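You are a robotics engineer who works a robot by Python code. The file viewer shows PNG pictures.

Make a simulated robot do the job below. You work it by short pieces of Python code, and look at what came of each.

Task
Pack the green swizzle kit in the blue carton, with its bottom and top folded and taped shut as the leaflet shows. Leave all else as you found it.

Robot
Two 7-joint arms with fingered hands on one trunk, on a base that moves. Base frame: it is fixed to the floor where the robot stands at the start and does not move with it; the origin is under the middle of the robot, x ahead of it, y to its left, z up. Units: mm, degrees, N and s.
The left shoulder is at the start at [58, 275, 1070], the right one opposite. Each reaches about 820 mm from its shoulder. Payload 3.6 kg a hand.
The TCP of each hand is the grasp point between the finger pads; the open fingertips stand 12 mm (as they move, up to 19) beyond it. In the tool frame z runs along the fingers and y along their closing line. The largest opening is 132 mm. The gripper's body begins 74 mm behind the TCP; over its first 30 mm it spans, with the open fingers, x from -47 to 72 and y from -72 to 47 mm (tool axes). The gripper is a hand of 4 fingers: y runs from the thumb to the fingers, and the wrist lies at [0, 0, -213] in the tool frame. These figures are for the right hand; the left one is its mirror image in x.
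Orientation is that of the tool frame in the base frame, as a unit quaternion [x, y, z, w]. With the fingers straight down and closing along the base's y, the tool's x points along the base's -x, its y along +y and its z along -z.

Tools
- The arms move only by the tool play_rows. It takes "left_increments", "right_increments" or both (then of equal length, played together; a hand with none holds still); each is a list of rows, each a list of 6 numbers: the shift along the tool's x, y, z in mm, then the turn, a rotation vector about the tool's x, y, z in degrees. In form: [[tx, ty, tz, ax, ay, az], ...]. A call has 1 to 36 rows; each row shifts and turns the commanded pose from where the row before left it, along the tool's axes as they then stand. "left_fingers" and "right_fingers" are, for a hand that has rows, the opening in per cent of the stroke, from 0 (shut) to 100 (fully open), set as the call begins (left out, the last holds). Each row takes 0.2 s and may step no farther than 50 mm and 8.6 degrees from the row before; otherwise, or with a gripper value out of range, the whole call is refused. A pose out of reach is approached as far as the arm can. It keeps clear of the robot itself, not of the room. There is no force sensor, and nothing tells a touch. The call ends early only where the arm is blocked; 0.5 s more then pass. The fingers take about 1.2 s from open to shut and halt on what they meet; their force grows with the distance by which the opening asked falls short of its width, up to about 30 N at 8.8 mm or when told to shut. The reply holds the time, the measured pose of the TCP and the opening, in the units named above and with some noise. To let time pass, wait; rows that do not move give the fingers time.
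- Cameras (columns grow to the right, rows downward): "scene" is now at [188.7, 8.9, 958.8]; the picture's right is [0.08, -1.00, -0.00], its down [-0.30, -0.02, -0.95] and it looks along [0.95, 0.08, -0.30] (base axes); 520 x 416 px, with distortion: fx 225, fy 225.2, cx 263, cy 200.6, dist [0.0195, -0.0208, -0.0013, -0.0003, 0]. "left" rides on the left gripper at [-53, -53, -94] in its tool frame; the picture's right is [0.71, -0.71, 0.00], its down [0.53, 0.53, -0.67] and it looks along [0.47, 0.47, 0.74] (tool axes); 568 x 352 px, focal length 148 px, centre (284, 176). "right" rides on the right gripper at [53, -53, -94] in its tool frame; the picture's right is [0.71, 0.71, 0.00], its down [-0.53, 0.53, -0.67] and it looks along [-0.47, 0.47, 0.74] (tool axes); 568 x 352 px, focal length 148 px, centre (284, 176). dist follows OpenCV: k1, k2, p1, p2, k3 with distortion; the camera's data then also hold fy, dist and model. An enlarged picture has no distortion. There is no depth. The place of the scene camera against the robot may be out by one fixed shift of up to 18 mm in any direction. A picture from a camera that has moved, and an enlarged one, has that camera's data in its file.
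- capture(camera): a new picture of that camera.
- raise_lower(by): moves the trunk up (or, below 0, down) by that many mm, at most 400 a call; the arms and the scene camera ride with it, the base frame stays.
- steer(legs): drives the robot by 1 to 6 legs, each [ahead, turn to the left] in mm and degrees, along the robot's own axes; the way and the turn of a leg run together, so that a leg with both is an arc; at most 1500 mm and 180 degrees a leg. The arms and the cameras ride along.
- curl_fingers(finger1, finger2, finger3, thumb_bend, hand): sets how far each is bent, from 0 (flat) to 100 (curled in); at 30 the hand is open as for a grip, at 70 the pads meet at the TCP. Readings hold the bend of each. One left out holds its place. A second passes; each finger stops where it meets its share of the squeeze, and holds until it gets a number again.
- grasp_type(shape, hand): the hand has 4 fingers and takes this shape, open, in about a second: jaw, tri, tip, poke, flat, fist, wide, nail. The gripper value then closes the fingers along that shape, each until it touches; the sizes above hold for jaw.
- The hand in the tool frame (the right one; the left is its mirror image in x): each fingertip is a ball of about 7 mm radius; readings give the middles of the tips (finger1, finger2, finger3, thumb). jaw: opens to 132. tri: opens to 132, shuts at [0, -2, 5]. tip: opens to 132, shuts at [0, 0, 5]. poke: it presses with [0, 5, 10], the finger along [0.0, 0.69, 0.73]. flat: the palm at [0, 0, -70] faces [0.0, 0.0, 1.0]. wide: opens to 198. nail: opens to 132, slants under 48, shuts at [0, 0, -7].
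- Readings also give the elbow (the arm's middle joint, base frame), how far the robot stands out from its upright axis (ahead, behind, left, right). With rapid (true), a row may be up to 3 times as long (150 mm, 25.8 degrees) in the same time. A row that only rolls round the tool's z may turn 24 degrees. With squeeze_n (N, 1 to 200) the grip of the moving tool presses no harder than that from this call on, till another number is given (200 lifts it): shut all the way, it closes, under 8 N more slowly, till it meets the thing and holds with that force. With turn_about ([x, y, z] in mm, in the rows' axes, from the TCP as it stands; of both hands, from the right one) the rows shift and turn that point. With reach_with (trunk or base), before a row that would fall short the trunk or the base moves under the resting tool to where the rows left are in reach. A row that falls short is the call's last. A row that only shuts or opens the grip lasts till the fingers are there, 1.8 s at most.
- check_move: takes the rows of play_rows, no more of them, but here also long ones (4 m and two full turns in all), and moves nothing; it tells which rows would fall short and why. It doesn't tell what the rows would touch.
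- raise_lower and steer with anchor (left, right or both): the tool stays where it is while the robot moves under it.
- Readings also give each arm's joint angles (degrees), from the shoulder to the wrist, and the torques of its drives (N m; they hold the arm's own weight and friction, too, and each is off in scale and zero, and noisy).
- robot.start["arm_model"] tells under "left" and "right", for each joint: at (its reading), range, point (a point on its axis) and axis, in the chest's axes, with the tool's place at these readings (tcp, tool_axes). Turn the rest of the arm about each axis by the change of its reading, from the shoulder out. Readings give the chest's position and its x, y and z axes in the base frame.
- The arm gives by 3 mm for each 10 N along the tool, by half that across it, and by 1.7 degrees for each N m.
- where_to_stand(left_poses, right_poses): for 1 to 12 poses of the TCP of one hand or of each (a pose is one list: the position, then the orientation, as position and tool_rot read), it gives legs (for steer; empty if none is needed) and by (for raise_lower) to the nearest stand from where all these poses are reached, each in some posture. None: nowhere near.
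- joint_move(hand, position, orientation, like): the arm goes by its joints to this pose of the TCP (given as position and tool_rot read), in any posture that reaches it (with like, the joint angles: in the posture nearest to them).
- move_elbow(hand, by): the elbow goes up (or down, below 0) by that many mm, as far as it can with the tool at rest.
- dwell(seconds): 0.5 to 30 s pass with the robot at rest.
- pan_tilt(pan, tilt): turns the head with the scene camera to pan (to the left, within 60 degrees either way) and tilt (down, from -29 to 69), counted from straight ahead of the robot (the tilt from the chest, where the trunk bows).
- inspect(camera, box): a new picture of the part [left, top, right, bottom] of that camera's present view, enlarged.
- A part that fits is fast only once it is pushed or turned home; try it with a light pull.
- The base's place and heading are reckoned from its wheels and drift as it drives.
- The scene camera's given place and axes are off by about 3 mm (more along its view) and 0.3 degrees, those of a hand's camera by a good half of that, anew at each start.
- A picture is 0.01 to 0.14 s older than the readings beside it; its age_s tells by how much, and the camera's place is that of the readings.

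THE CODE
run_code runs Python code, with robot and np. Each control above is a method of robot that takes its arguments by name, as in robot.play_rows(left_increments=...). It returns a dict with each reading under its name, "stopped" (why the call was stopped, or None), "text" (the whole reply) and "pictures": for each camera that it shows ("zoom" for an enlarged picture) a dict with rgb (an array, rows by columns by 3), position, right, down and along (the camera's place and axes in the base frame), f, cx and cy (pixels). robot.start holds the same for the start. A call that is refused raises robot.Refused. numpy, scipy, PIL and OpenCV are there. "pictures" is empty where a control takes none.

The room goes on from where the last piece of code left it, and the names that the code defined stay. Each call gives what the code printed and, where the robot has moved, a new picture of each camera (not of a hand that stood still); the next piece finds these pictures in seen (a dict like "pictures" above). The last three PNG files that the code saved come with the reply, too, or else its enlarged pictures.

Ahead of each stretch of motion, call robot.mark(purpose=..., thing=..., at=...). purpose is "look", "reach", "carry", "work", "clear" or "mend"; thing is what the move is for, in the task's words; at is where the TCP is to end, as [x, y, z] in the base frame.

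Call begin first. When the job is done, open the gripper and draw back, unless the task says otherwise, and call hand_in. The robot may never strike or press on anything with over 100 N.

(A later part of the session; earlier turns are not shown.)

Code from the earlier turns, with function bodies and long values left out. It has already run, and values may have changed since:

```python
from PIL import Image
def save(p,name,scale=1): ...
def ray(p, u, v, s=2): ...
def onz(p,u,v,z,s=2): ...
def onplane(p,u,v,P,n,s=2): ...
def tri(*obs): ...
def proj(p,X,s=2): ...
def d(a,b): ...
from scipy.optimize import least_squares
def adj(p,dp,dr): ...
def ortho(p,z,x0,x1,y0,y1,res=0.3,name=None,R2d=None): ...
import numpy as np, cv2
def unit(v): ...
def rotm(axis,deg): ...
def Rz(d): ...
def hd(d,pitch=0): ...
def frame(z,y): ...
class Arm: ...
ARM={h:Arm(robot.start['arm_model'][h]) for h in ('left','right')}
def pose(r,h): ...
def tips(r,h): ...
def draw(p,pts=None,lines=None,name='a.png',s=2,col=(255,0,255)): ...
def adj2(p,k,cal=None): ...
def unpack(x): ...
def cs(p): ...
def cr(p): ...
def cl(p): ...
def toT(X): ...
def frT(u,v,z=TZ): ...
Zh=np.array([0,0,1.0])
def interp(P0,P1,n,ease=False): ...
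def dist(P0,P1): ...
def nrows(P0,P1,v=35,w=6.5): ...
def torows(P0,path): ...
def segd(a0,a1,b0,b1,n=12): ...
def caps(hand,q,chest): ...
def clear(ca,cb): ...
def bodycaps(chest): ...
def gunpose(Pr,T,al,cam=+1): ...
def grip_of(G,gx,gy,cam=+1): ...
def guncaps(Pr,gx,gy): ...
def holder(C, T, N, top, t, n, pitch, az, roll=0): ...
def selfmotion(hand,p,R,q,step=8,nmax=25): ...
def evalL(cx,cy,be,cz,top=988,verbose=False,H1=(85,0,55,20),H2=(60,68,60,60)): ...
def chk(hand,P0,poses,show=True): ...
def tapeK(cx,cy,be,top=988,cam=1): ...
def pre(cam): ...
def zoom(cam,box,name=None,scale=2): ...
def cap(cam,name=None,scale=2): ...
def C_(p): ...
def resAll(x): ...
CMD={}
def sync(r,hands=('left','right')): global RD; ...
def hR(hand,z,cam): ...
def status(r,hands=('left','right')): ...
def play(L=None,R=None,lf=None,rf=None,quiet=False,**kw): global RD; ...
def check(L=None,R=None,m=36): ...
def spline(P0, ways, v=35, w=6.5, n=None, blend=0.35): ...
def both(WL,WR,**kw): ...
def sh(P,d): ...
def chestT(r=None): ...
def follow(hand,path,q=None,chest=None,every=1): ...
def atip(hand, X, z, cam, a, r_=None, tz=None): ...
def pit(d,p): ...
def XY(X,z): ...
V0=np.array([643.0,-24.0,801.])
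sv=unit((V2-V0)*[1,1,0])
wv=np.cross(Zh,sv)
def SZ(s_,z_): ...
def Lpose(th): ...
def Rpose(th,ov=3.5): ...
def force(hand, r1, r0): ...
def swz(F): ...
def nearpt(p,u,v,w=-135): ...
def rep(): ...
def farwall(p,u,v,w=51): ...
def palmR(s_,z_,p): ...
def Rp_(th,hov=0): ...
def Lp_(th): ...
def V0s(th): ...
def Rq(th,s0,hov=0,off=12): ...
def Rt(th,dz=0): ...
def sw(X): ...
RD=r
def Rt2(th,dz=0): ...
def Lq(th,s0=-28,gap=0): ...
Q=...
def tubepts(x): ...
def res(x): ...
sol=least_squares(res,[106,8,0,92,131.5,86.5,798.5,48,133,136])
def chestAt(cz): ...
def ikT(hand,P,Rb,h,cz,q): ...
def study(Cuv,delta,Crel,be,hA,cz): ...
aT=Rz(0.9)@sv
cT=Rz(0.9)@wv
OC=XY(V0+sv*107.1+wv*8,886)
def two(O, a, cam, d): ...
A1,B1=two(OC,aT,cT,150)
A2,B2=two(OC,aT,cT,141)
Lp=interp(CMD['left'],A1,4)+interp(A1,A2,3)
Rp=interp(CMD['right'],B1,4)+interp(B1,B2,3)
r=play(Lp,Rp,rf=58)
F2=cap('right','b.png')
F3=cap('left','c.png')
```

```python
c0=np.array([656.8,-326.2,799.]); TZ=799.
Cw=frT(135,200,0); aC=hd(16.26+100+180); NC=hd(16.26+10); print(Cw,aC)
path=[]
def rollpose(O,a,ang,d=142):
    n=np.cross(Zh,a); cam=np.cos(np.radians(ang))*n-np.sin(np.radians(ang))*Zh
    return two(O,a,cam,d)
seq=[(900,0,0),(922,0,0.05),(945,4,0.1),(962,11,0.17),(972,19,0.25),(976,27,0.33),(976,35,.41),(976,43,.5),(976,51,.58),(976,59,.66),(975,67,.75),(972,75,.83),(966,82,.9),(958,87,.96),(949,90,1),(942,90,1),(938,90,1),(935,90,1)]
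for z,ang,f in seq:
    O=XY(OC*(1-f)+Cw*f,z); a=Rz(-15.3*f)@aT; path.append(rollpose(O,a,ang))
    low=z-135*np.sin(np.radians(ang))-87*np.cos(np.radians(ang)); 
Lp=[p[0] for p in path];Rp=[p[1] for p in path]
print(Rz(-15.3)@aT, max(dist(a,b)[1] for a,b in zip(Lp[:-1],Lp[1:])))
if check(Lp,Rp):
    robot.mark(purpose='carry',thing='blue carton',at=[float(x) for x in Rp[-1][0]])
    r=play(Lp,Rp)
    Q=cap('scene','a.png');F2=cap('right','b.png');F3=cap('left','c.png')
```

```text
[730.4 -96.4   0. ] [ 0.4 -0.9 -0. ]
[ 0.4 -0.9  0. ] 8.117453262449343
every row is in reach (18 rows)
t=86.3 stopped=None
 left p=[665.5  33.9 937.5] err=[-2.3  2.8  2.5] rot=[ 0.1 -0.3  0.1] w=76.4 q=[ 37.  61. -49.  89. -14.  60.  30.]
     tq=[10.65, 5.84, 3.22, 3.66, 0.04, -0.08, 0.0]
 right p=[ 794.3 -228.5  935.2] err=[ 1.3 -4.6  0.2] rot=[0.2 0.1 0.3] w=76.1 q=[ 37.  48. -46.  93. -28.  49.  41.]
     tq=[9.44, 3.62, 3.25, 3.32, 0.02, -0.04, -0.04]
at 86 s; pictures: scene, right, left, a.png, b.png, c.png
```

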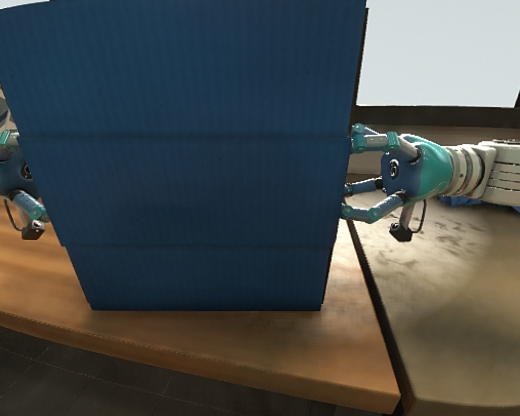

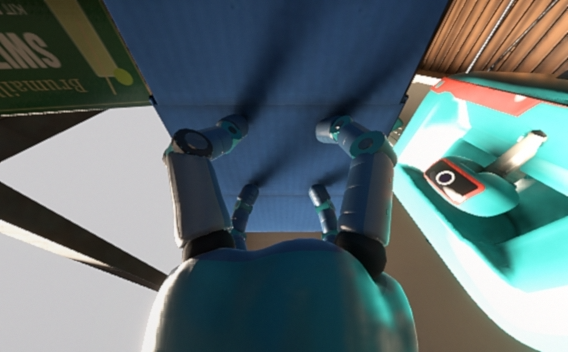

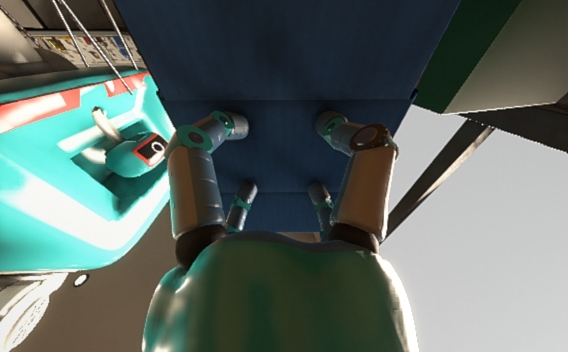

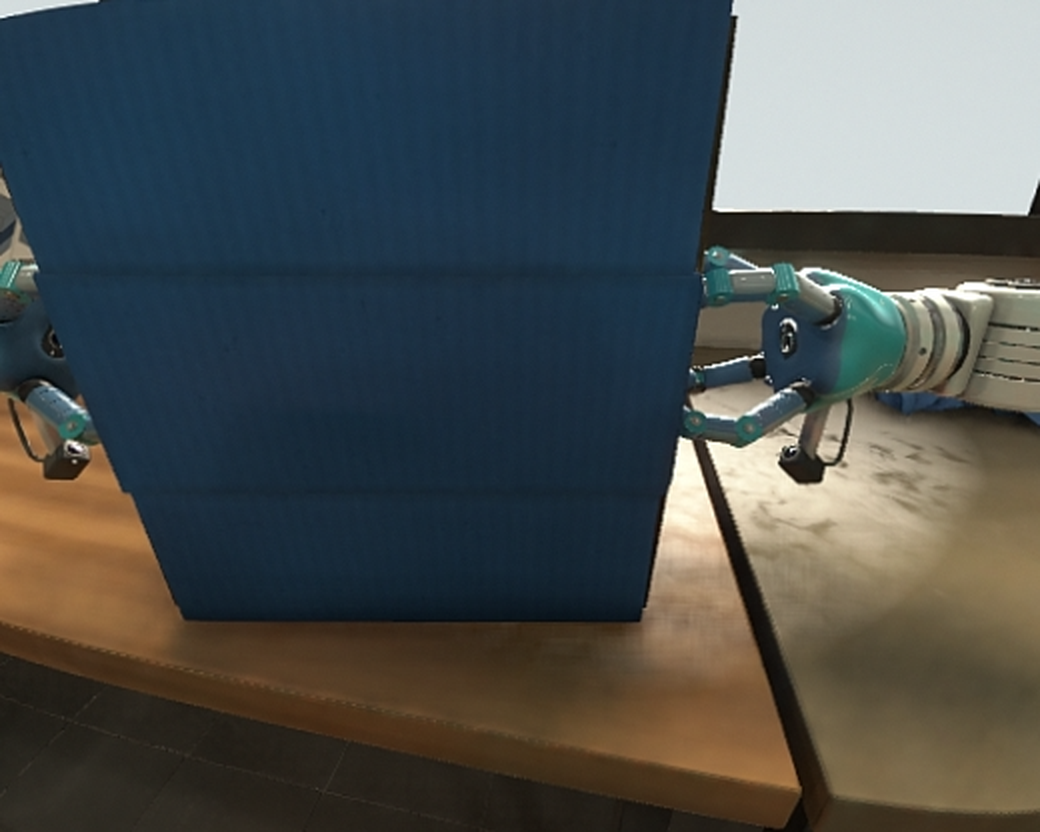

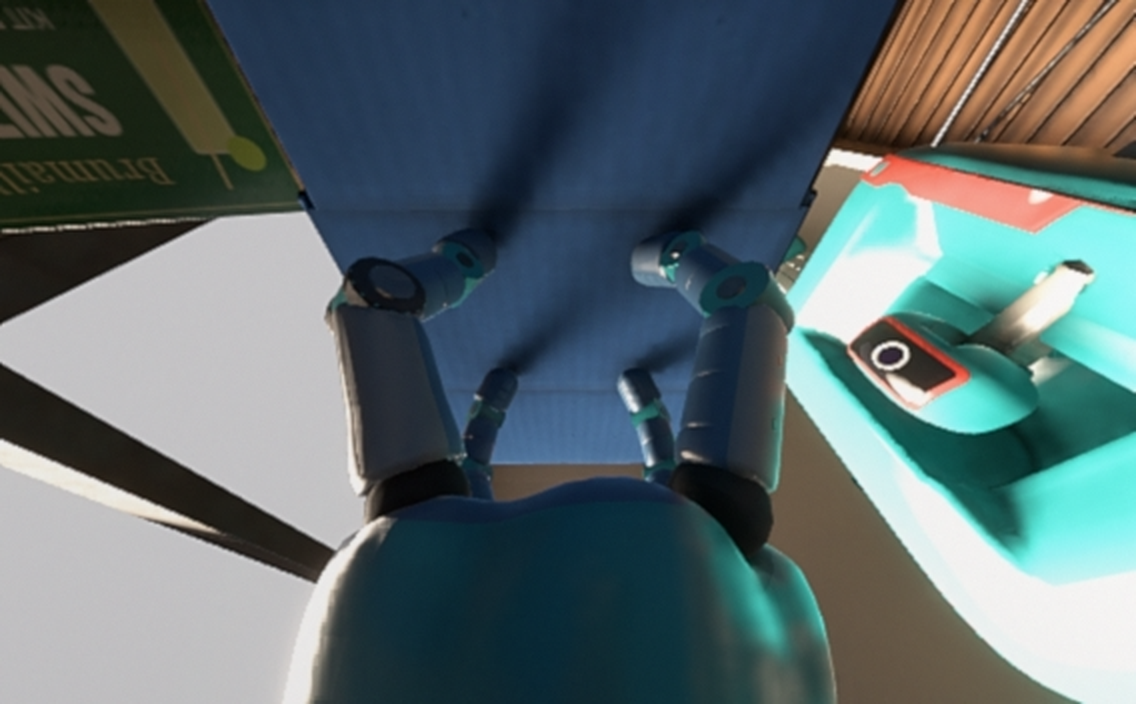

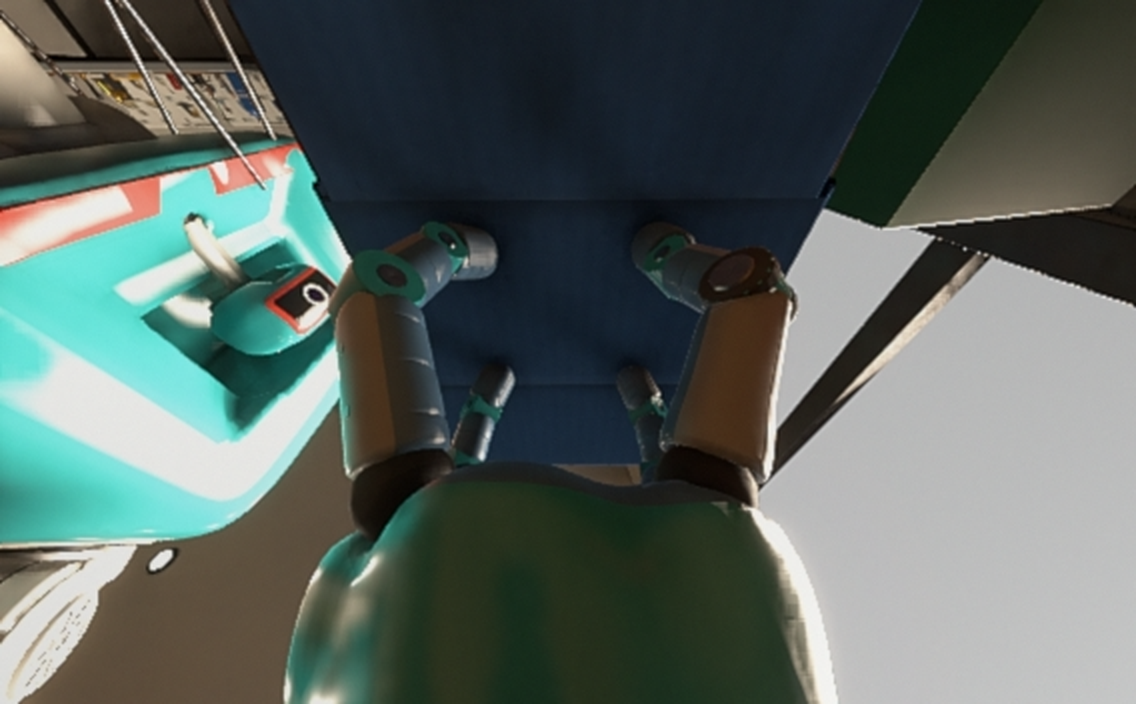

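```python
aC=Rz(-15.3)@aT; NC=np.cross(Zh,aC)
Lp=[sh(CMD['left'],-aC*d) for d in (4,10,22,34)]; Rp=[sh(CMD['right'],aC*d) for d in (4,10,22,34)]
robot.mark(purpose='clear',thing='blue carton',at=[float(x) for x in Rp[-1][0]])
r=play(Lp,Rp)
robot.mark(purpose='reach',thing='short bottom flaps',at=[float(x) for x in Rp[-1][0]+Zh*230])
r=robot.raise_lower(by=230); sync(r); status(r); print(r['chest position'])
r=robot.pan_tilt(pan=6,tilt=44)
Q=cap('scene','a.png')
```

```text
t=87.6 stopped=None
 left p=[650.9  61.4 935.3] err=[-1.9 -0.2  0.3] rot=[-0.  -0.1  0. ] w=76.5 q=[ 35.  63. -47.  86. -13.  65.  29.]
     tq=[11.16, 9.67, 4.76, 1.96, 0.6, 0.34, 0.01]
 right p=[ 807.  -256.8  935.7] err=[-1.  -2.4  0.7] rot=[0.  0.2 0.1] w=76.9 q=[ 36.  51. -44.  92. -26.  53.  40.]
     tq=[9.47, 8.63, 4.87, 2.06, 0.38, 0.12, 0.02]
t=90.9 stopped=None
 left p=[ 652.    61.8 1164.5] err=[0. 0. 0.] rot=[0. 0. 0.] w=76.5 q=[ 33.  60. -44.  83. -18.  67.  33.]
     tq=[11.84, 10.04, 4.39, 2.46, 0.73, 0.2, 0.07]
 right p=[ 808.9 -255.3 1164. ] err=[0. 0. 0.] rot=[0. 0. 0.] w=76.9 q=[ 36.  51. -46.  90. -25.  54.  38.]
     tq=[10.37, 9.88, 5.15, 2.61, 0.38, 0.05, 0.04]
[348.3, -339.0, 1355.9]
at 92 s; pictures: scene, right, left, a.png
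```

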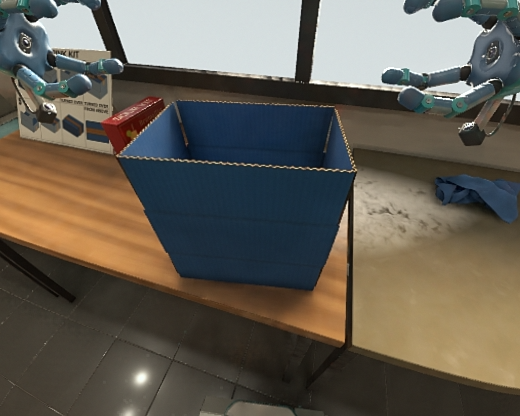

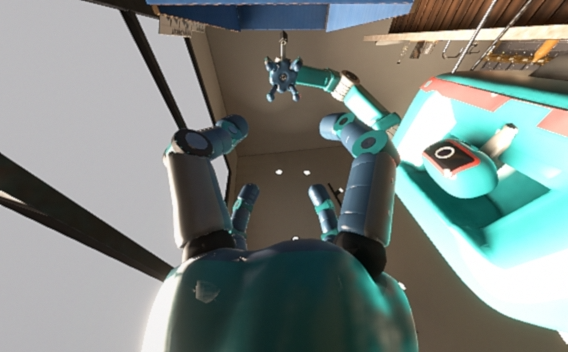

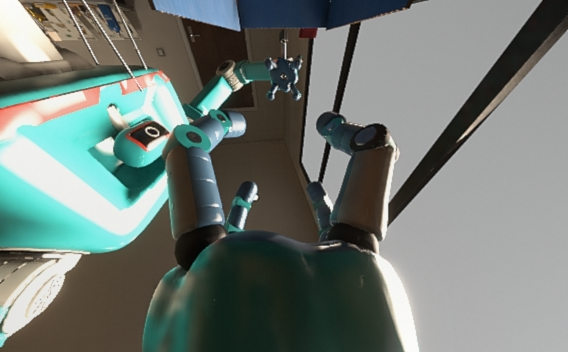

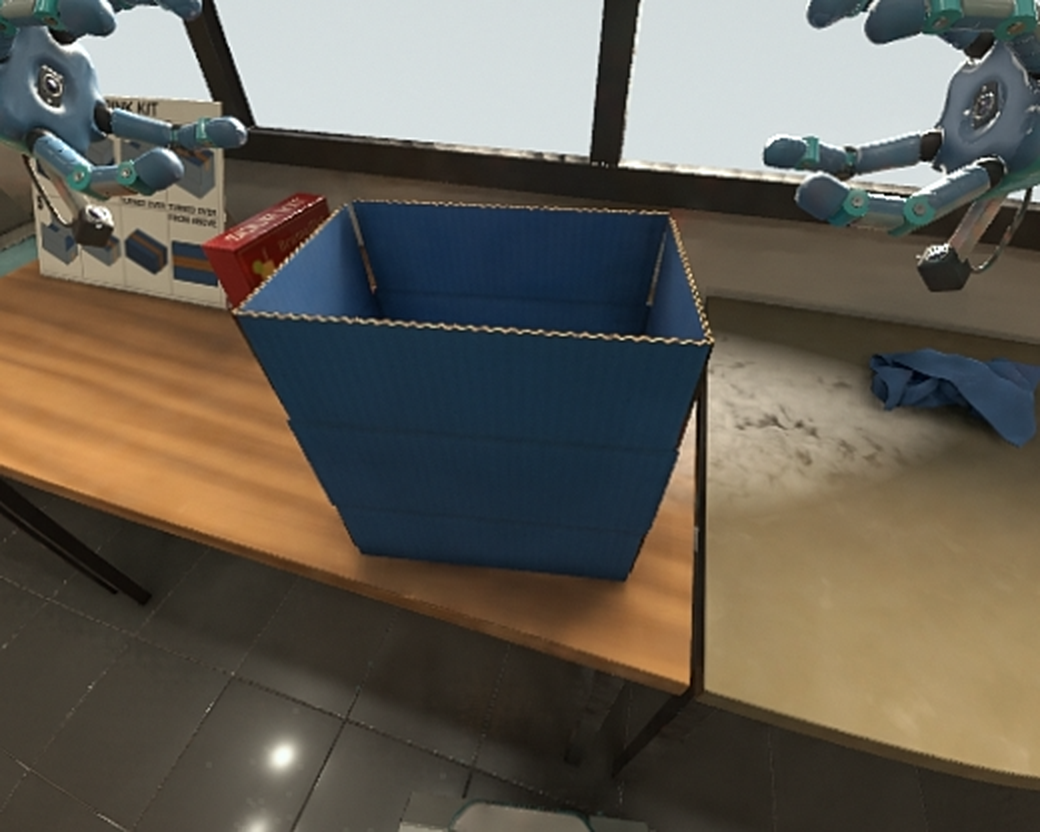

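```python
Z=zoom('scene',[105,85,370,300],'a.png')
ZL=zoom('scene',[20,30,140,126]); draw(C_(ZL),list(tips(RD,'left')),name='b.png')
ZR=zoom('scene',[370,40,490,136]); draw(C_(ZR),list(tips(RD,'right')),name='c.png');
```

```text
at 92 s; pictures: a.png, b.png, c.png
```

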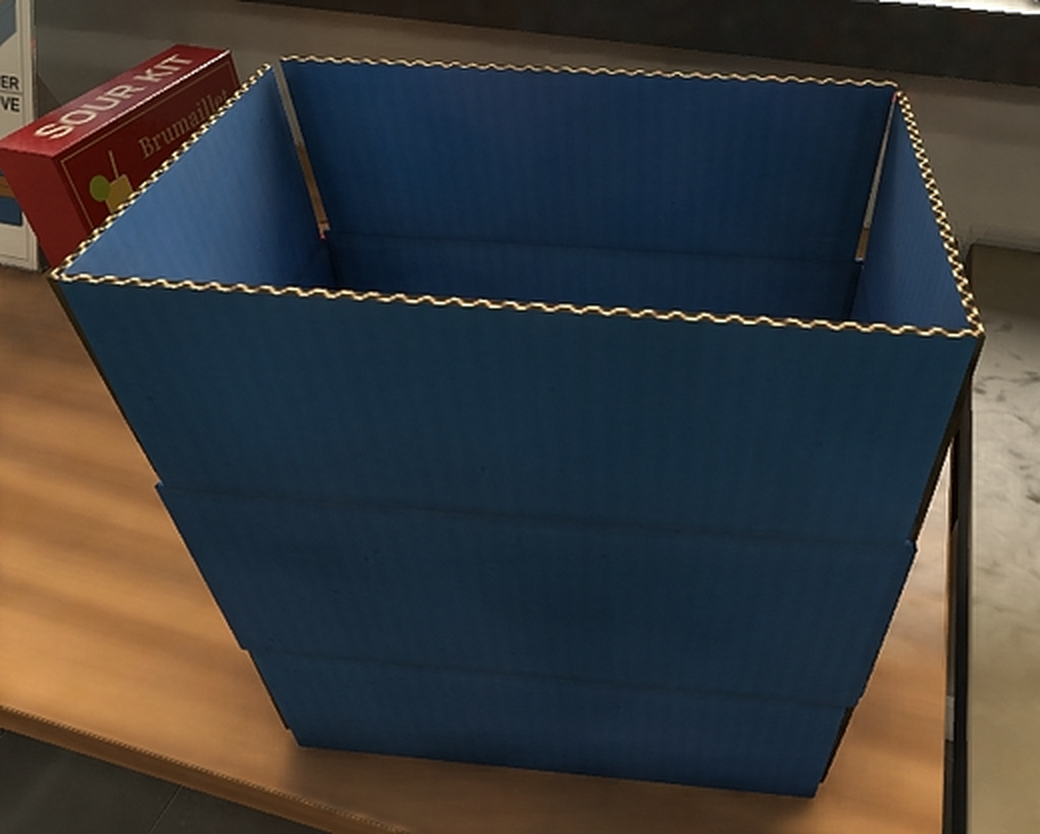

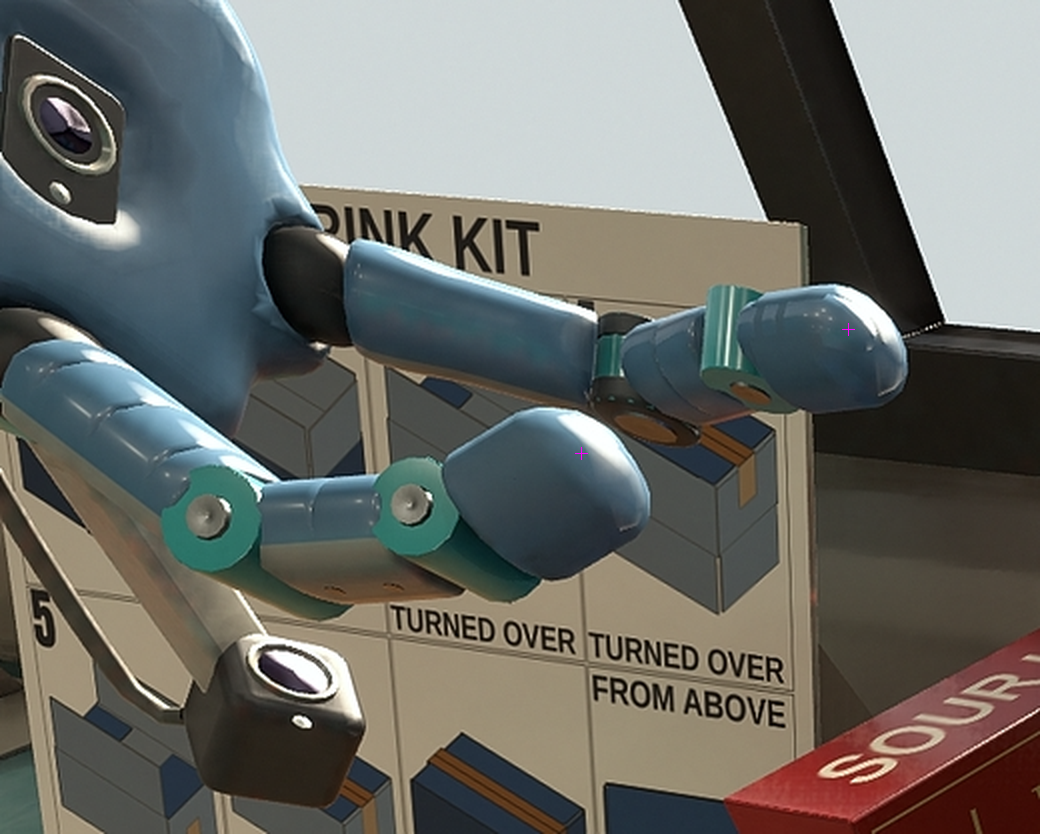

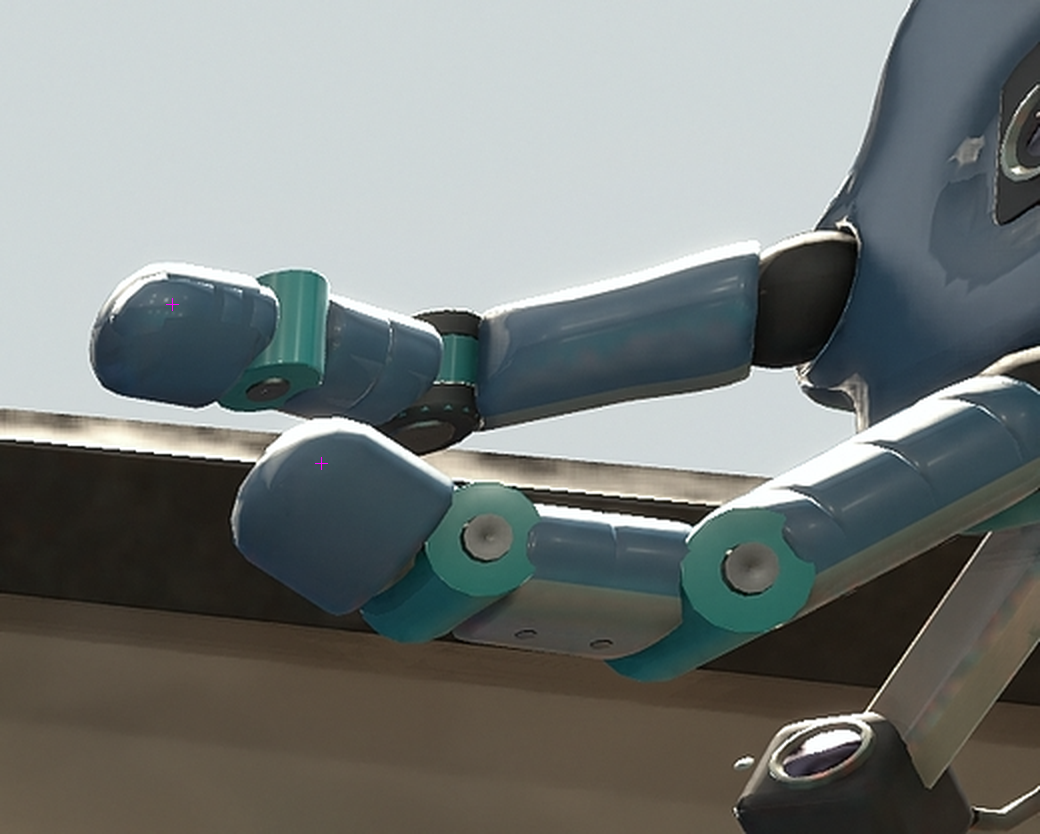

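```python
def an(X,O=None):
    O=Cw if O is None else O
    return np.array([(X-O)@aC,(X-O)@NC,X[2]])
rim={k:onz(C_(Z),*uv,z) for k,(uv,z) in dict(nl=((63,281),1069),nr=((975,337),1069),fl=((280,58),1069),fr=((895,84),1069),sl_n=((50,276),1066),sl_f=((263,66),1066),sr_f=((909,93),1066),sr_n=((986,335),1066),bl=((301,744),799),br=((815,796),799),cl=((156,485),985),cr=((917,542),985)).items()}
for k,X in rim.items(): print(k,an(X))
```

```text
nl [-127.7  -84.6 1069. ]
nr [ 127.3  -83.8 1069. ]
fl [-130.2   85.7 1069. ]
fr [ 126.7   86.3 1069. ]
sl_n [-136.7  -78.3 1066. ]
sl_f [-137.9   83.9 1066. ]
sr_f [ 132.8   85.3 1066. ]
sr_n [ 132.   -78.4 1066. ]
bl [-126.2  -86.3  799. ]
br [127.3 -86.3 799. ]
cl [-131.3  -85.6  985. ]
cr [131.8 -83.9 985. ]
at 92 s; pictures: none, as the robot has not moved
```

```python
def flappose(hand,psi,zh,O=None,rho=55,gap=0,ha=130.5,a=None,pitch=None):
    O=Cw if O is None else O; a=aC if a is None else a
    out=a if hand=='right' else -a; t=np.radians(psi)
    p=np.interp(psi,[0,45,90,120],[35,52,72,85]) if pitch is None else pitch
    z=pit(-out,p); R=hR(hand,z,-Zh*np.cos(np.radians(p))+out*np.sin(np.radians(p)))
    d=-out*np.sin(t)+Zh*np.cos(t); n=out*np.cos(t)+Zh*np.sin(t)
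    H=XY(O+out*ha,zh); up=unit(Zh-z*(Zh@z))
    X=H+d*rho+n*(10.5+gap+8*abs(up@n))
    return (X-z*5,R)
ZH=982.
psis=[0,10,20,30,40,50,60,70,80,90,98,106,113,120]
Lp,Rp=both([flappose('left',0,ZH,gap=45),flappose('left',0,ZH,gap=10)],[flappose('right',0,ZH,gap=45),flappose('right',0,ZH,gap=10)],v=30)
Lf=[flappose('left',p,ZH) for p in psis]; Rf=[flappose('right',p,ZH) for p in psis]
print([an(p[0]) for p in Rp]); print(an(Rf[-1][0]))
if check(Lp+Lf,Rp+Rf):
    robot.mark(purpose='reach',thing='short bottom flaps',at=[float(x) for x in Rp[-1][0]])
    r=play(Lp,Rp,lf=6,rf=6)
    robot.mark(purpose='work',thing='fold the short bottom flaps',at=[float(x) for x in Rf[9][0]])
    r=play(Lf[:10],Rf[:10])
    Z=zoom('scene',[105,60,370,300],'a.png')
```

```text
[array([ 180.3,    0.4, 1142.4]), array([ 183.3,    0.3, 1120.9]), array([ 186.3,    0.2, 1099.3]), array([ 189.4,    0.1, 1077.8]), array([ 188.4,    0.1, 1059. ]), array([ 181.5,    0. , 1044.2]), array([ 159.7,   -0. , 1039.9])]
[ 75.8  -0.  972.5]
every row is in reach (21 rows)
t=94.0 stopped=None
 left p=[ 661.1   48.2 1039.3] err=[ 1.1  1.3 -0.6] rot=[-0.1 -0.1 -0.2] w=9.2 q=[ 45.  61. -63.  88. -47.  51.  48.]
     tq=[11.43, 9.08, 4.29, 2.14, 0.36, 0.03, 0.07]
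 right p=[ 800.8 -239.8 1040.3] err=[ 0.  -0.1  0.4] rot=[0.1 0.1 0.4] w=7.9 q=[ 53.  52. -72.  92. -53.  39.  60.]
     tq=[10.94, 8.84, 5.01, 1.42, 0.2, -0.05, 0.03]
!!! STOPPED/SHORT
time: 95.5
left_position: [671.9, 40.0, 1043.1]
left_tool_rot: [0.919, -0.142, 0.218, 0.295]
left_width: 8.1
left_shape: jaw
left_bend: [68.0, 68.0, 68.0, 67.0]
left_fingertips: [[-11.0, -0.2, 4.8], [-0.3, 10.1, 4.7], [9.0, 0.2, 6.6], [-0.6, -10.7, 5.1]]
left_joint angles: [55.4, 62.2, -73.3, 93.9, -60.1, 45.5, 66.9]
left_joint torques: [14.38, 1.49, 5.69, 4.6, 1.32, -0.63, 0.11]
left_elbow: [338.8, 222.1, 1299.4]
right_position: [801.3, -225.3, 1042.1]
right_tool_rot: [-0.536, 0.76, 0.361, 0.066]
right_width: 8.9
right_shape: jaw
right_bend: [67.0, 68.0, 68.0, 67.0]
right_fingertips: [[11.7, 0.0, 5.1], [-0.2, 10.0, 5.0], [-9.8, -0.5, 4.7], [-0.2, -11.9, 4.9]]
right_joint angles: [66.8, 51.3, -85.5, 95.0, -65.0, 34.5, 80.8]
right_joint torques: [13.03, -2.58, 6.39, 3.01, 0.61, -0.73, 0.03]
right_elbow: [809.7, -620.7, 1312.3]
left joints allow a turn about the tool's z of: [240.0, -170.0]
right joints allow a turn about the tool's z of: [180.0, -260.0]
trunk travel left (down, up): [-633.0, 42.0]
robot x, y, heading: [350.1, -339.4, 26.3]
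stands out: [509.0, 261.0, 579.0, 528.0]
chest position: [348.4, -339.1, 1355.8]
chest axes: [[0.8983, 0.4393, -0.0014], [-0.4393, 0.8983, 0.0001], [0.0013, 0.0005, 1.0]]
head pan, tilt: [6.0, 43.9]
stopped in row 6 (right hand): the arm was blocked; the commanded pose is now the measured one
t=95.5 stopped=stopped in row 6 (right hand): the arm was blocked; the commanded pose is now the measured one
 left p=[ 671.9   40.  1043.1] err=[-24.5  67.2  43.4] rot=[-22.3 -11.5   1.3] w=8.1 q=[ 55.  62. -73.  94. -60.  46.  67.]
     tq=[14.38, 1.49, 5.69, 4.6, 1.32, -0.63, 0.11]
 right p=[ 801.3 -225.3 1042.1] err=[ 37.  -59.7  42.4] rot=[22.8 10.5 -0.8] w=8.9 q=[ 67.  51. -86.  95. -65.  34.  81.]
     tq=[13.03, -2.58, 6.39, 3.01, 0.61, -0.73, 0.03]
at 96 s; pictures: scene, right, left, a.png
```

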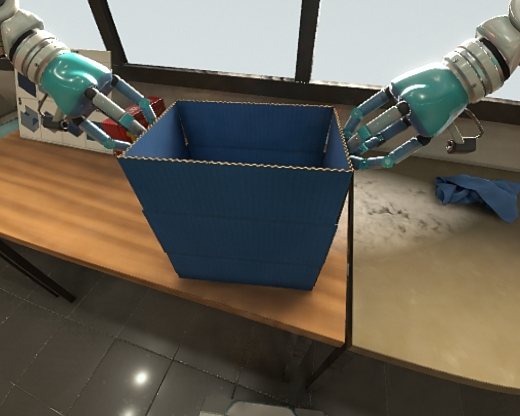

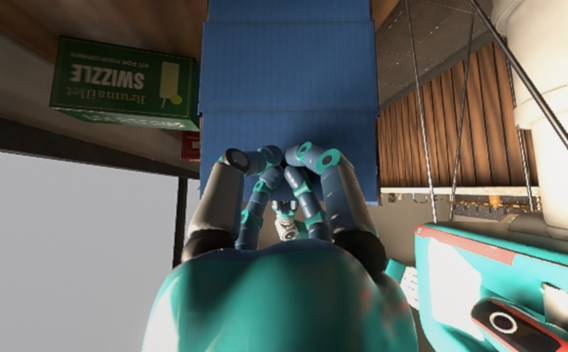

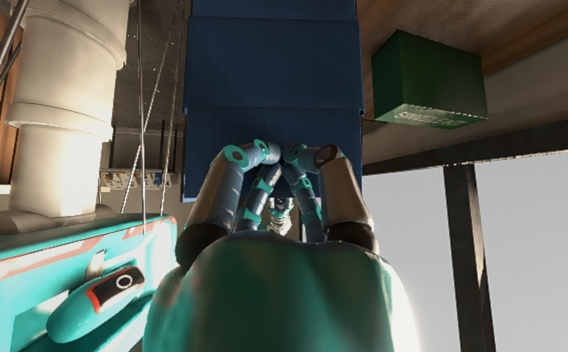

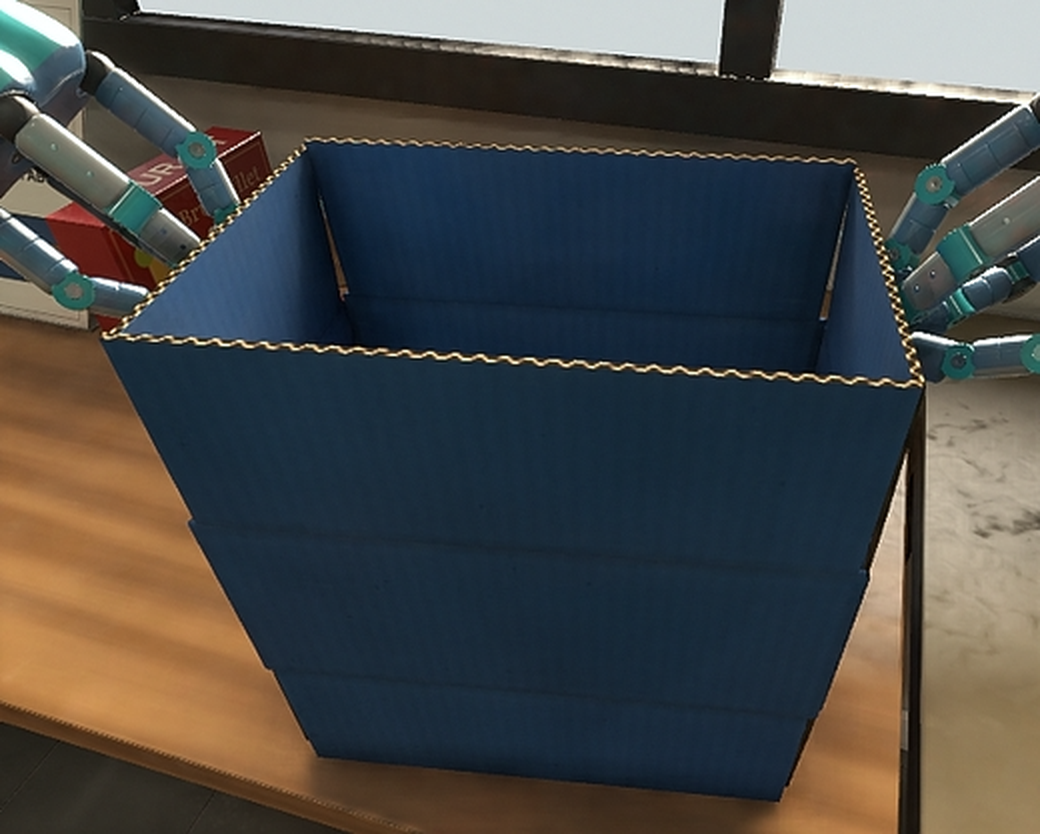

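```python
Za=zoom('scene',[110,88,200,175]); Zb=zoom('scene',[300,95,390,182])
Zc=zoom('right',[180,90,400,215],'b.png'); Zd=zoom('left',[165,90,385,215],'c.png')
Image.fromarray(np.hstack([draw(Za,name=None,s=1.6),draw(Zb,name=None,s=1.6)])).save('a.png')
```

```text
at 96 s; pictures: b.png, c.png, a.png
```

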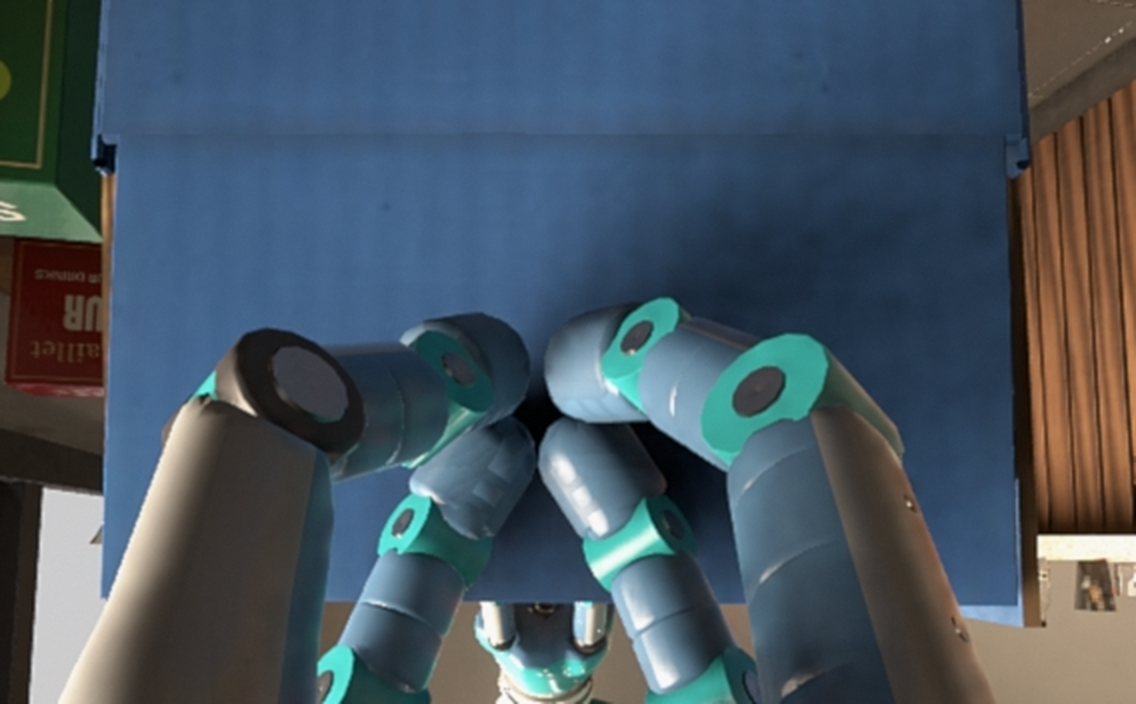

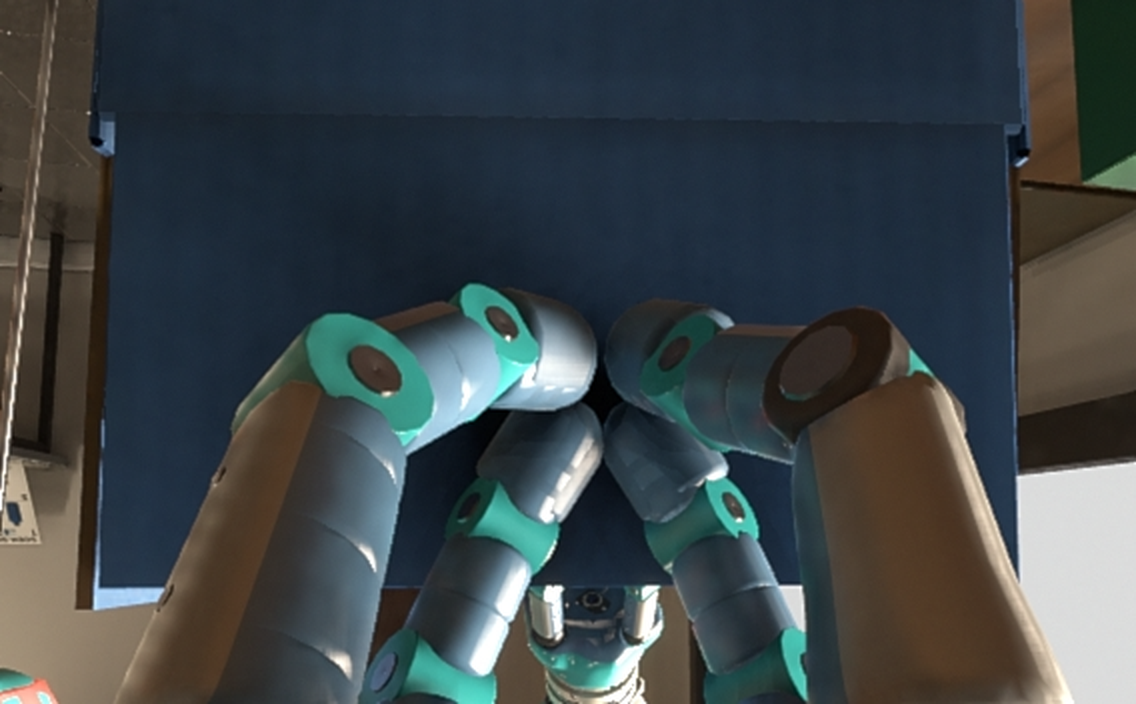

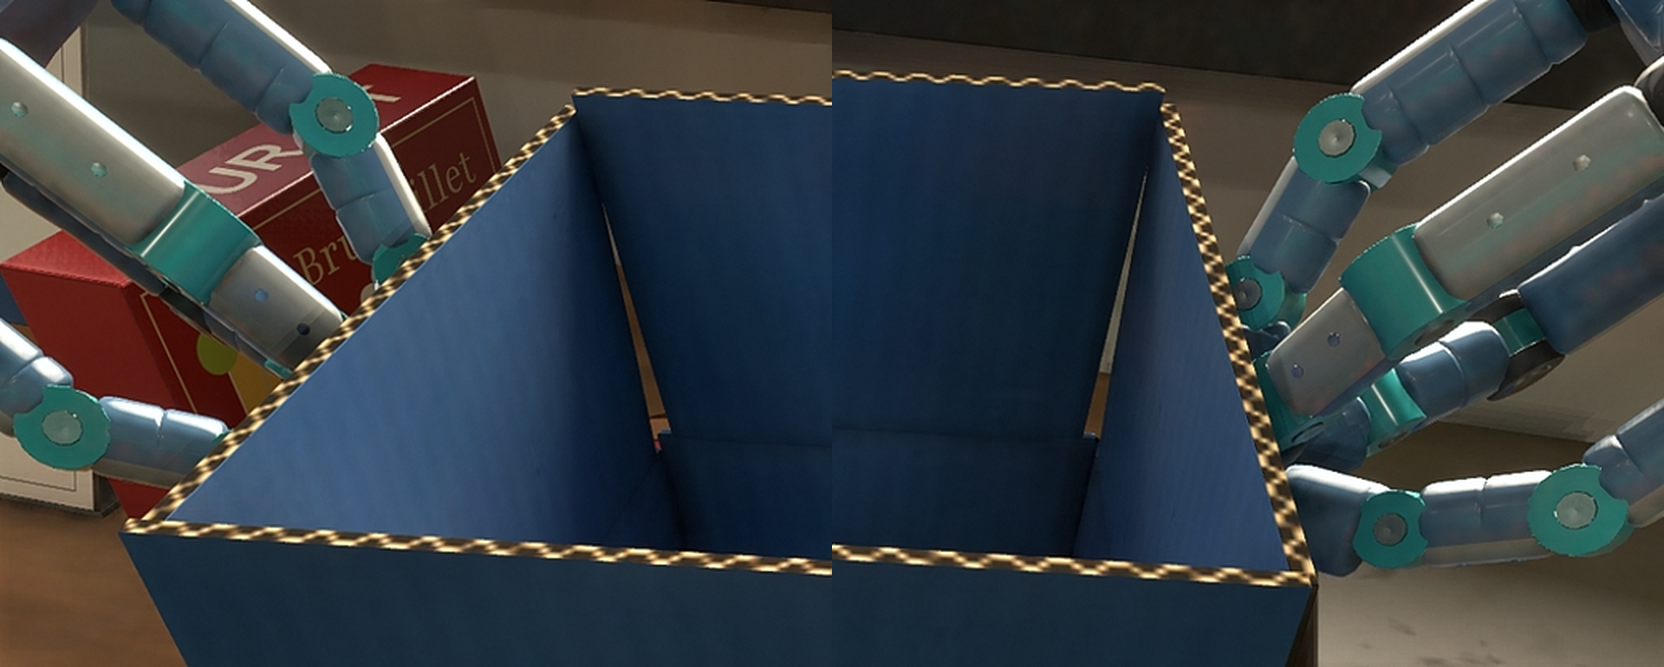

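```python
sync(RD)
Rsp=frame(-Zh,NC); 
cands=[frame(-Zh,NC),frame(-Zh,-NC)]
Rsp=min(cands,key=lambda R:dist((Zh,R),(Zh,flappose('right',120,ZH)[1]))[1]+0.01*((R@[1,-1,0])@NC))
print(Rsp[:,1]@NC,(Rsp@[53,-53,0])@aC,(Rsp@[53,-53,0])@NC)
P1=flappose('right',0,ZH,gap=22)
Rmid=interp(P1,(P1[0],Rsp),2)[0][1]
WR=[P1,(XY(Cw+aC*150,1112),Rmid),(XY(Cw+aC*55,1115),Rsp),(XY(Cw+aC*40+Rsp[:,1]*3,1065),Rsp),(XY(Cw+aC*40+Rsp[:,1]*3,1007),Rsp)]
Rp=spline(CMD['right'],WR,v=22,blend=0.25)
Lp=interp(CMD['left'],flappose('left',0,ZH,gap=12),3)
print([an(p[0]) for p in Rp])
if check(Lp,Rp):
    robot.mark(purpose='mend',thing='spread the long bottom flaps',at=[float(x) for x in Rp[-1][0]])
    r=play(Lp,Rp)
    r=robot.curl_fingers(finger2=0,thumb_bend=0,hand='right'); RD=r; print(r['right_fingertips'],r['right_bend'],[an(t) for t in tips(r,'right')])
    Z=zoom('scene',[85,40,390,300],'a.png')
```

```text
-1.0000000000000002 53.00000000000001 53.000000000000014
[array([ 159.7,    3.3, 1041.2]), array([ 166.9,    0.9, 1045. ]), array([ 167.3,    0. , 1054.5]), array([ 163.3,    0. , 1067.6]), array([ 159.4,    0. , 1080.8]), array([ 155.4,    0. , 1093.9]), array([ 149.5,    0. , 1105.2]), array([ 138.3,   -0. , 1111.4]), array([ 122. ,   -0. , 1112.9]), array([ 104.7,   -0. , 1113.4]), array([  87.4,    0. , 1114. ]), array([  70.4,   -0. , 1114. ]), array([  57. ,   -0.5, 1107.2]), array([  48.1,   -1.4, 1091.9]), array([  43. ,   -2.4, 1071.1]), array([  40.4,   -2.9, 1050. ]), array([  40. ,   -3. , 1028.5]), array([  40.,   -3., 1007.])]
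every row is in reach (18 rows)
t=99.8 stopped=None
 left p=[ 660.    43.1 1039.4] err=[ 0.8 -5.6 -0.5] rot=[ 0.2  0.2 -0.2] w=8.9 q=[ 45.  61. -64.  88. -47.  50.  49.]
     tq=[11.93, 8.44, 4.73, 1.96, 0.38, 0.05, 0.0]
 right p=[ 741.7 -130.2 1007. ] err=[-3.6  3.4  0. ] rot=[0.4 0.3 0.3] w=9.6 q=[ 87.  13. -98.  72. -85.  64.  74.]
     tq=[13.3, 6.14, 4.51, -0.66, -0.07, -0.01, 0.06]
[[11.7, 0.0, 5.1], [0.4, 64.8, 7.6], [-11.2, 0.1, 5.1], [-0.1, -88.1, -4.5]] [67.0, 34.0, 67.0, 34.0] [array([  46.9,   -4.7, 1002.3]), array([ 35.9, -69.5, 999.9]), array([  24. ,   -4.9, 1002.5]), array([  34.8,   83.4, 1011.9])]
at 101 s; pictures: scene, right, left, a.png
```

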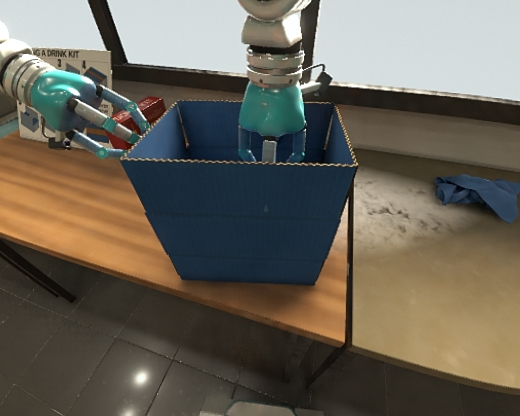

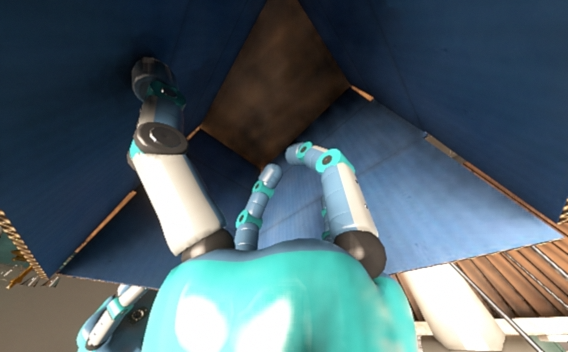

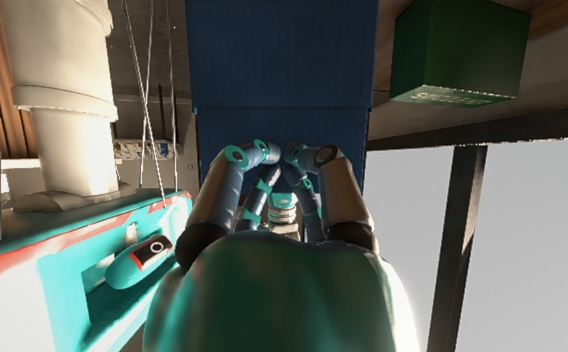

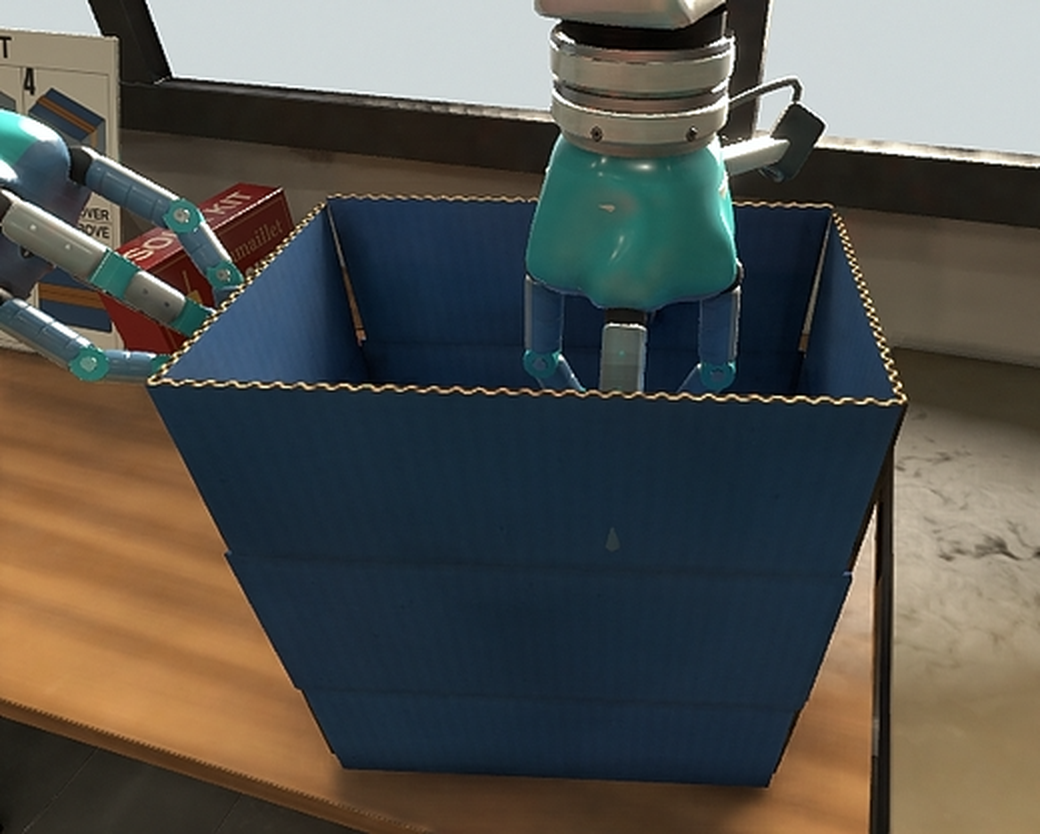

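```python
r=robot.dwell(seconds=2); RD=r; status(r); print(r['right_fingertips'],r['right_bend'],[an(t) for t in tips(r,'right')])
Z=zoom('scene',[85,40,390,300],'a.png')
```

```text
t=103.5 stopped=None
 left p=[ 660.1   43.2 1039.3] err=[ 0.9 -5.5 -0.6] rot=[ 0.2  0.2 -0.2] w=8.9 q=[ 45.  61. -64.  88. -47.  50.  49.]
     tq=[12.0, 8.56, 4.7, 1.4, 0.41, 0.09, 0.08]
 right p=[ 741.9 -129.9 1007.2] err=[-3.4  3.7  0.2] rot=[0.4 0.3 0.3] w=76.4 q=[ 88.  13. -98.  72. -85.  64.  74.]
     tq=[13.15, 5.39, 4.61, -0.8, 0.03, 0.06, 0.03]
[[11.7, 0.0, 5.1], [-0.1, 68.6, 7.4], [-11.2, 0.1, 5.1], [-0.2, -90.3, -5.6]] [67.0, 32.0, 67.0, 31.0] [array([  46.8,   -4.4, 1002. ]), array([ 35.3, -73. , 999.9]), array([  23.9,   -4.6, 1002.2]), array([  34.6,   85.9, 1012.7])]
at 103 s; pictures: scene, a.png
```

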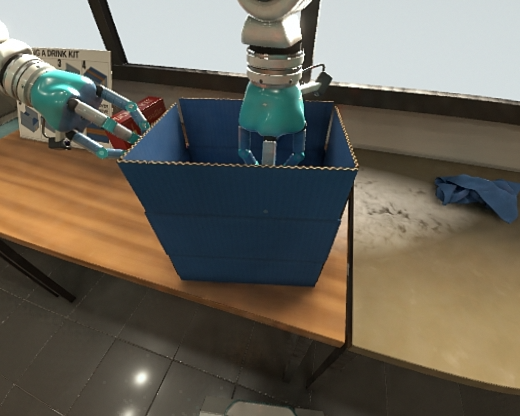

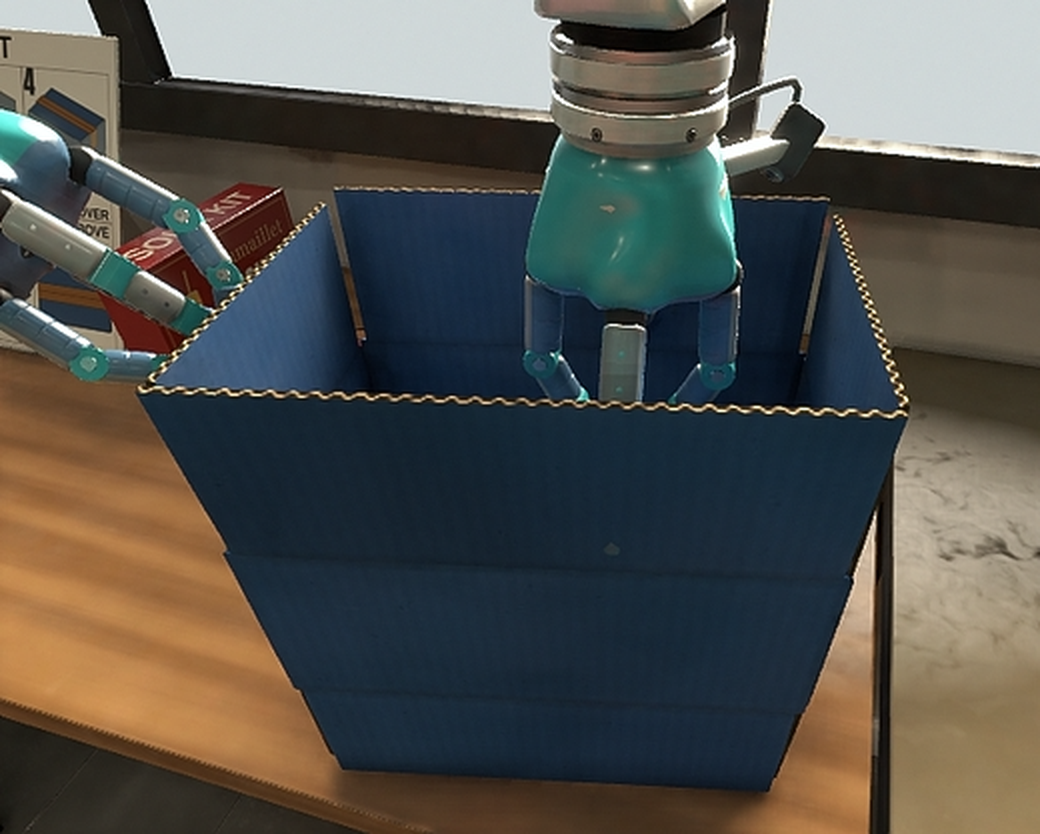

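```python
sync(RD)
pp={k:an(onz(C_(Z),*uv,z)) for k,(uv,z) in dict(bl=((341,768),799),br=((770,791),799),cl=((224,551),985),cr=((853,577),985),sl_f=((320,203),1066),sr_f=((839,215),1066),fl=((334,187),1069),fr=((830,199),1069),nl=((138,395),1069),nr=((906,418),1069)).items()}
for k in pp: print(k,pp[k])
yaw=np.degrees(np.arctan2(pp['cr'][1]-pp['cl'][1],pp['cr'][0]-pp['cl'][0])); mid=(pp['cr']+pp['cl'])/2
a2=Rz(yaw)@aC; n2=np.cross(Zh,a2); C2=XY(Cw+aC*mid[0]+NC*mid[1]+n2*85.5,0); print(yaw,an(C2))
Lf=[flappose('left',0,ZH,C2,gap=3,a=a2)]+[flappose('left',p,ZH,C2,a=a2) for p in (3,7,11,15)]
robot.mark(purpose='work',thing='fold the left short bottom flap',at=[float(x) for x in Lf[-1][0]])
r=play(Lf,None); Z=zoom('scene',[85,40,390,300],'a.png')
```

```text
bl [-124.5  -91.7  799. ]
br [130.7 -79.2 799. ]
cl [-129.1  -88.2  985. ]
cr [134.7 -74.9 985. ]
sl_f [-131.7   81.8 1066. ]
sr_f [ 132.5   95.5 1066. ]
fl [-128.9   96.1 1069. ]
fr [ 128.9  108.3 1069. ]
nl [-124.4  -94.5 1069. ]
nr [ 130.9  -80.  1069. ]
2.8927419560101 [-1.5  3.8  0. ]
t=104.9 stopped=None
 left p=[ 668.5   26.1 1042.7] err=[0.1 2.7 0.7] rot=[ 0.  -0.2  0.4] w=8.8 q=[ 50.  63. -70.  96. -55.  42.  62.]
     tq=[12.87, 6.52, 5.1, 3.2, 0.52, -0.13, 0.08]
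at 105 s; pictures: scene, left, a.png
```

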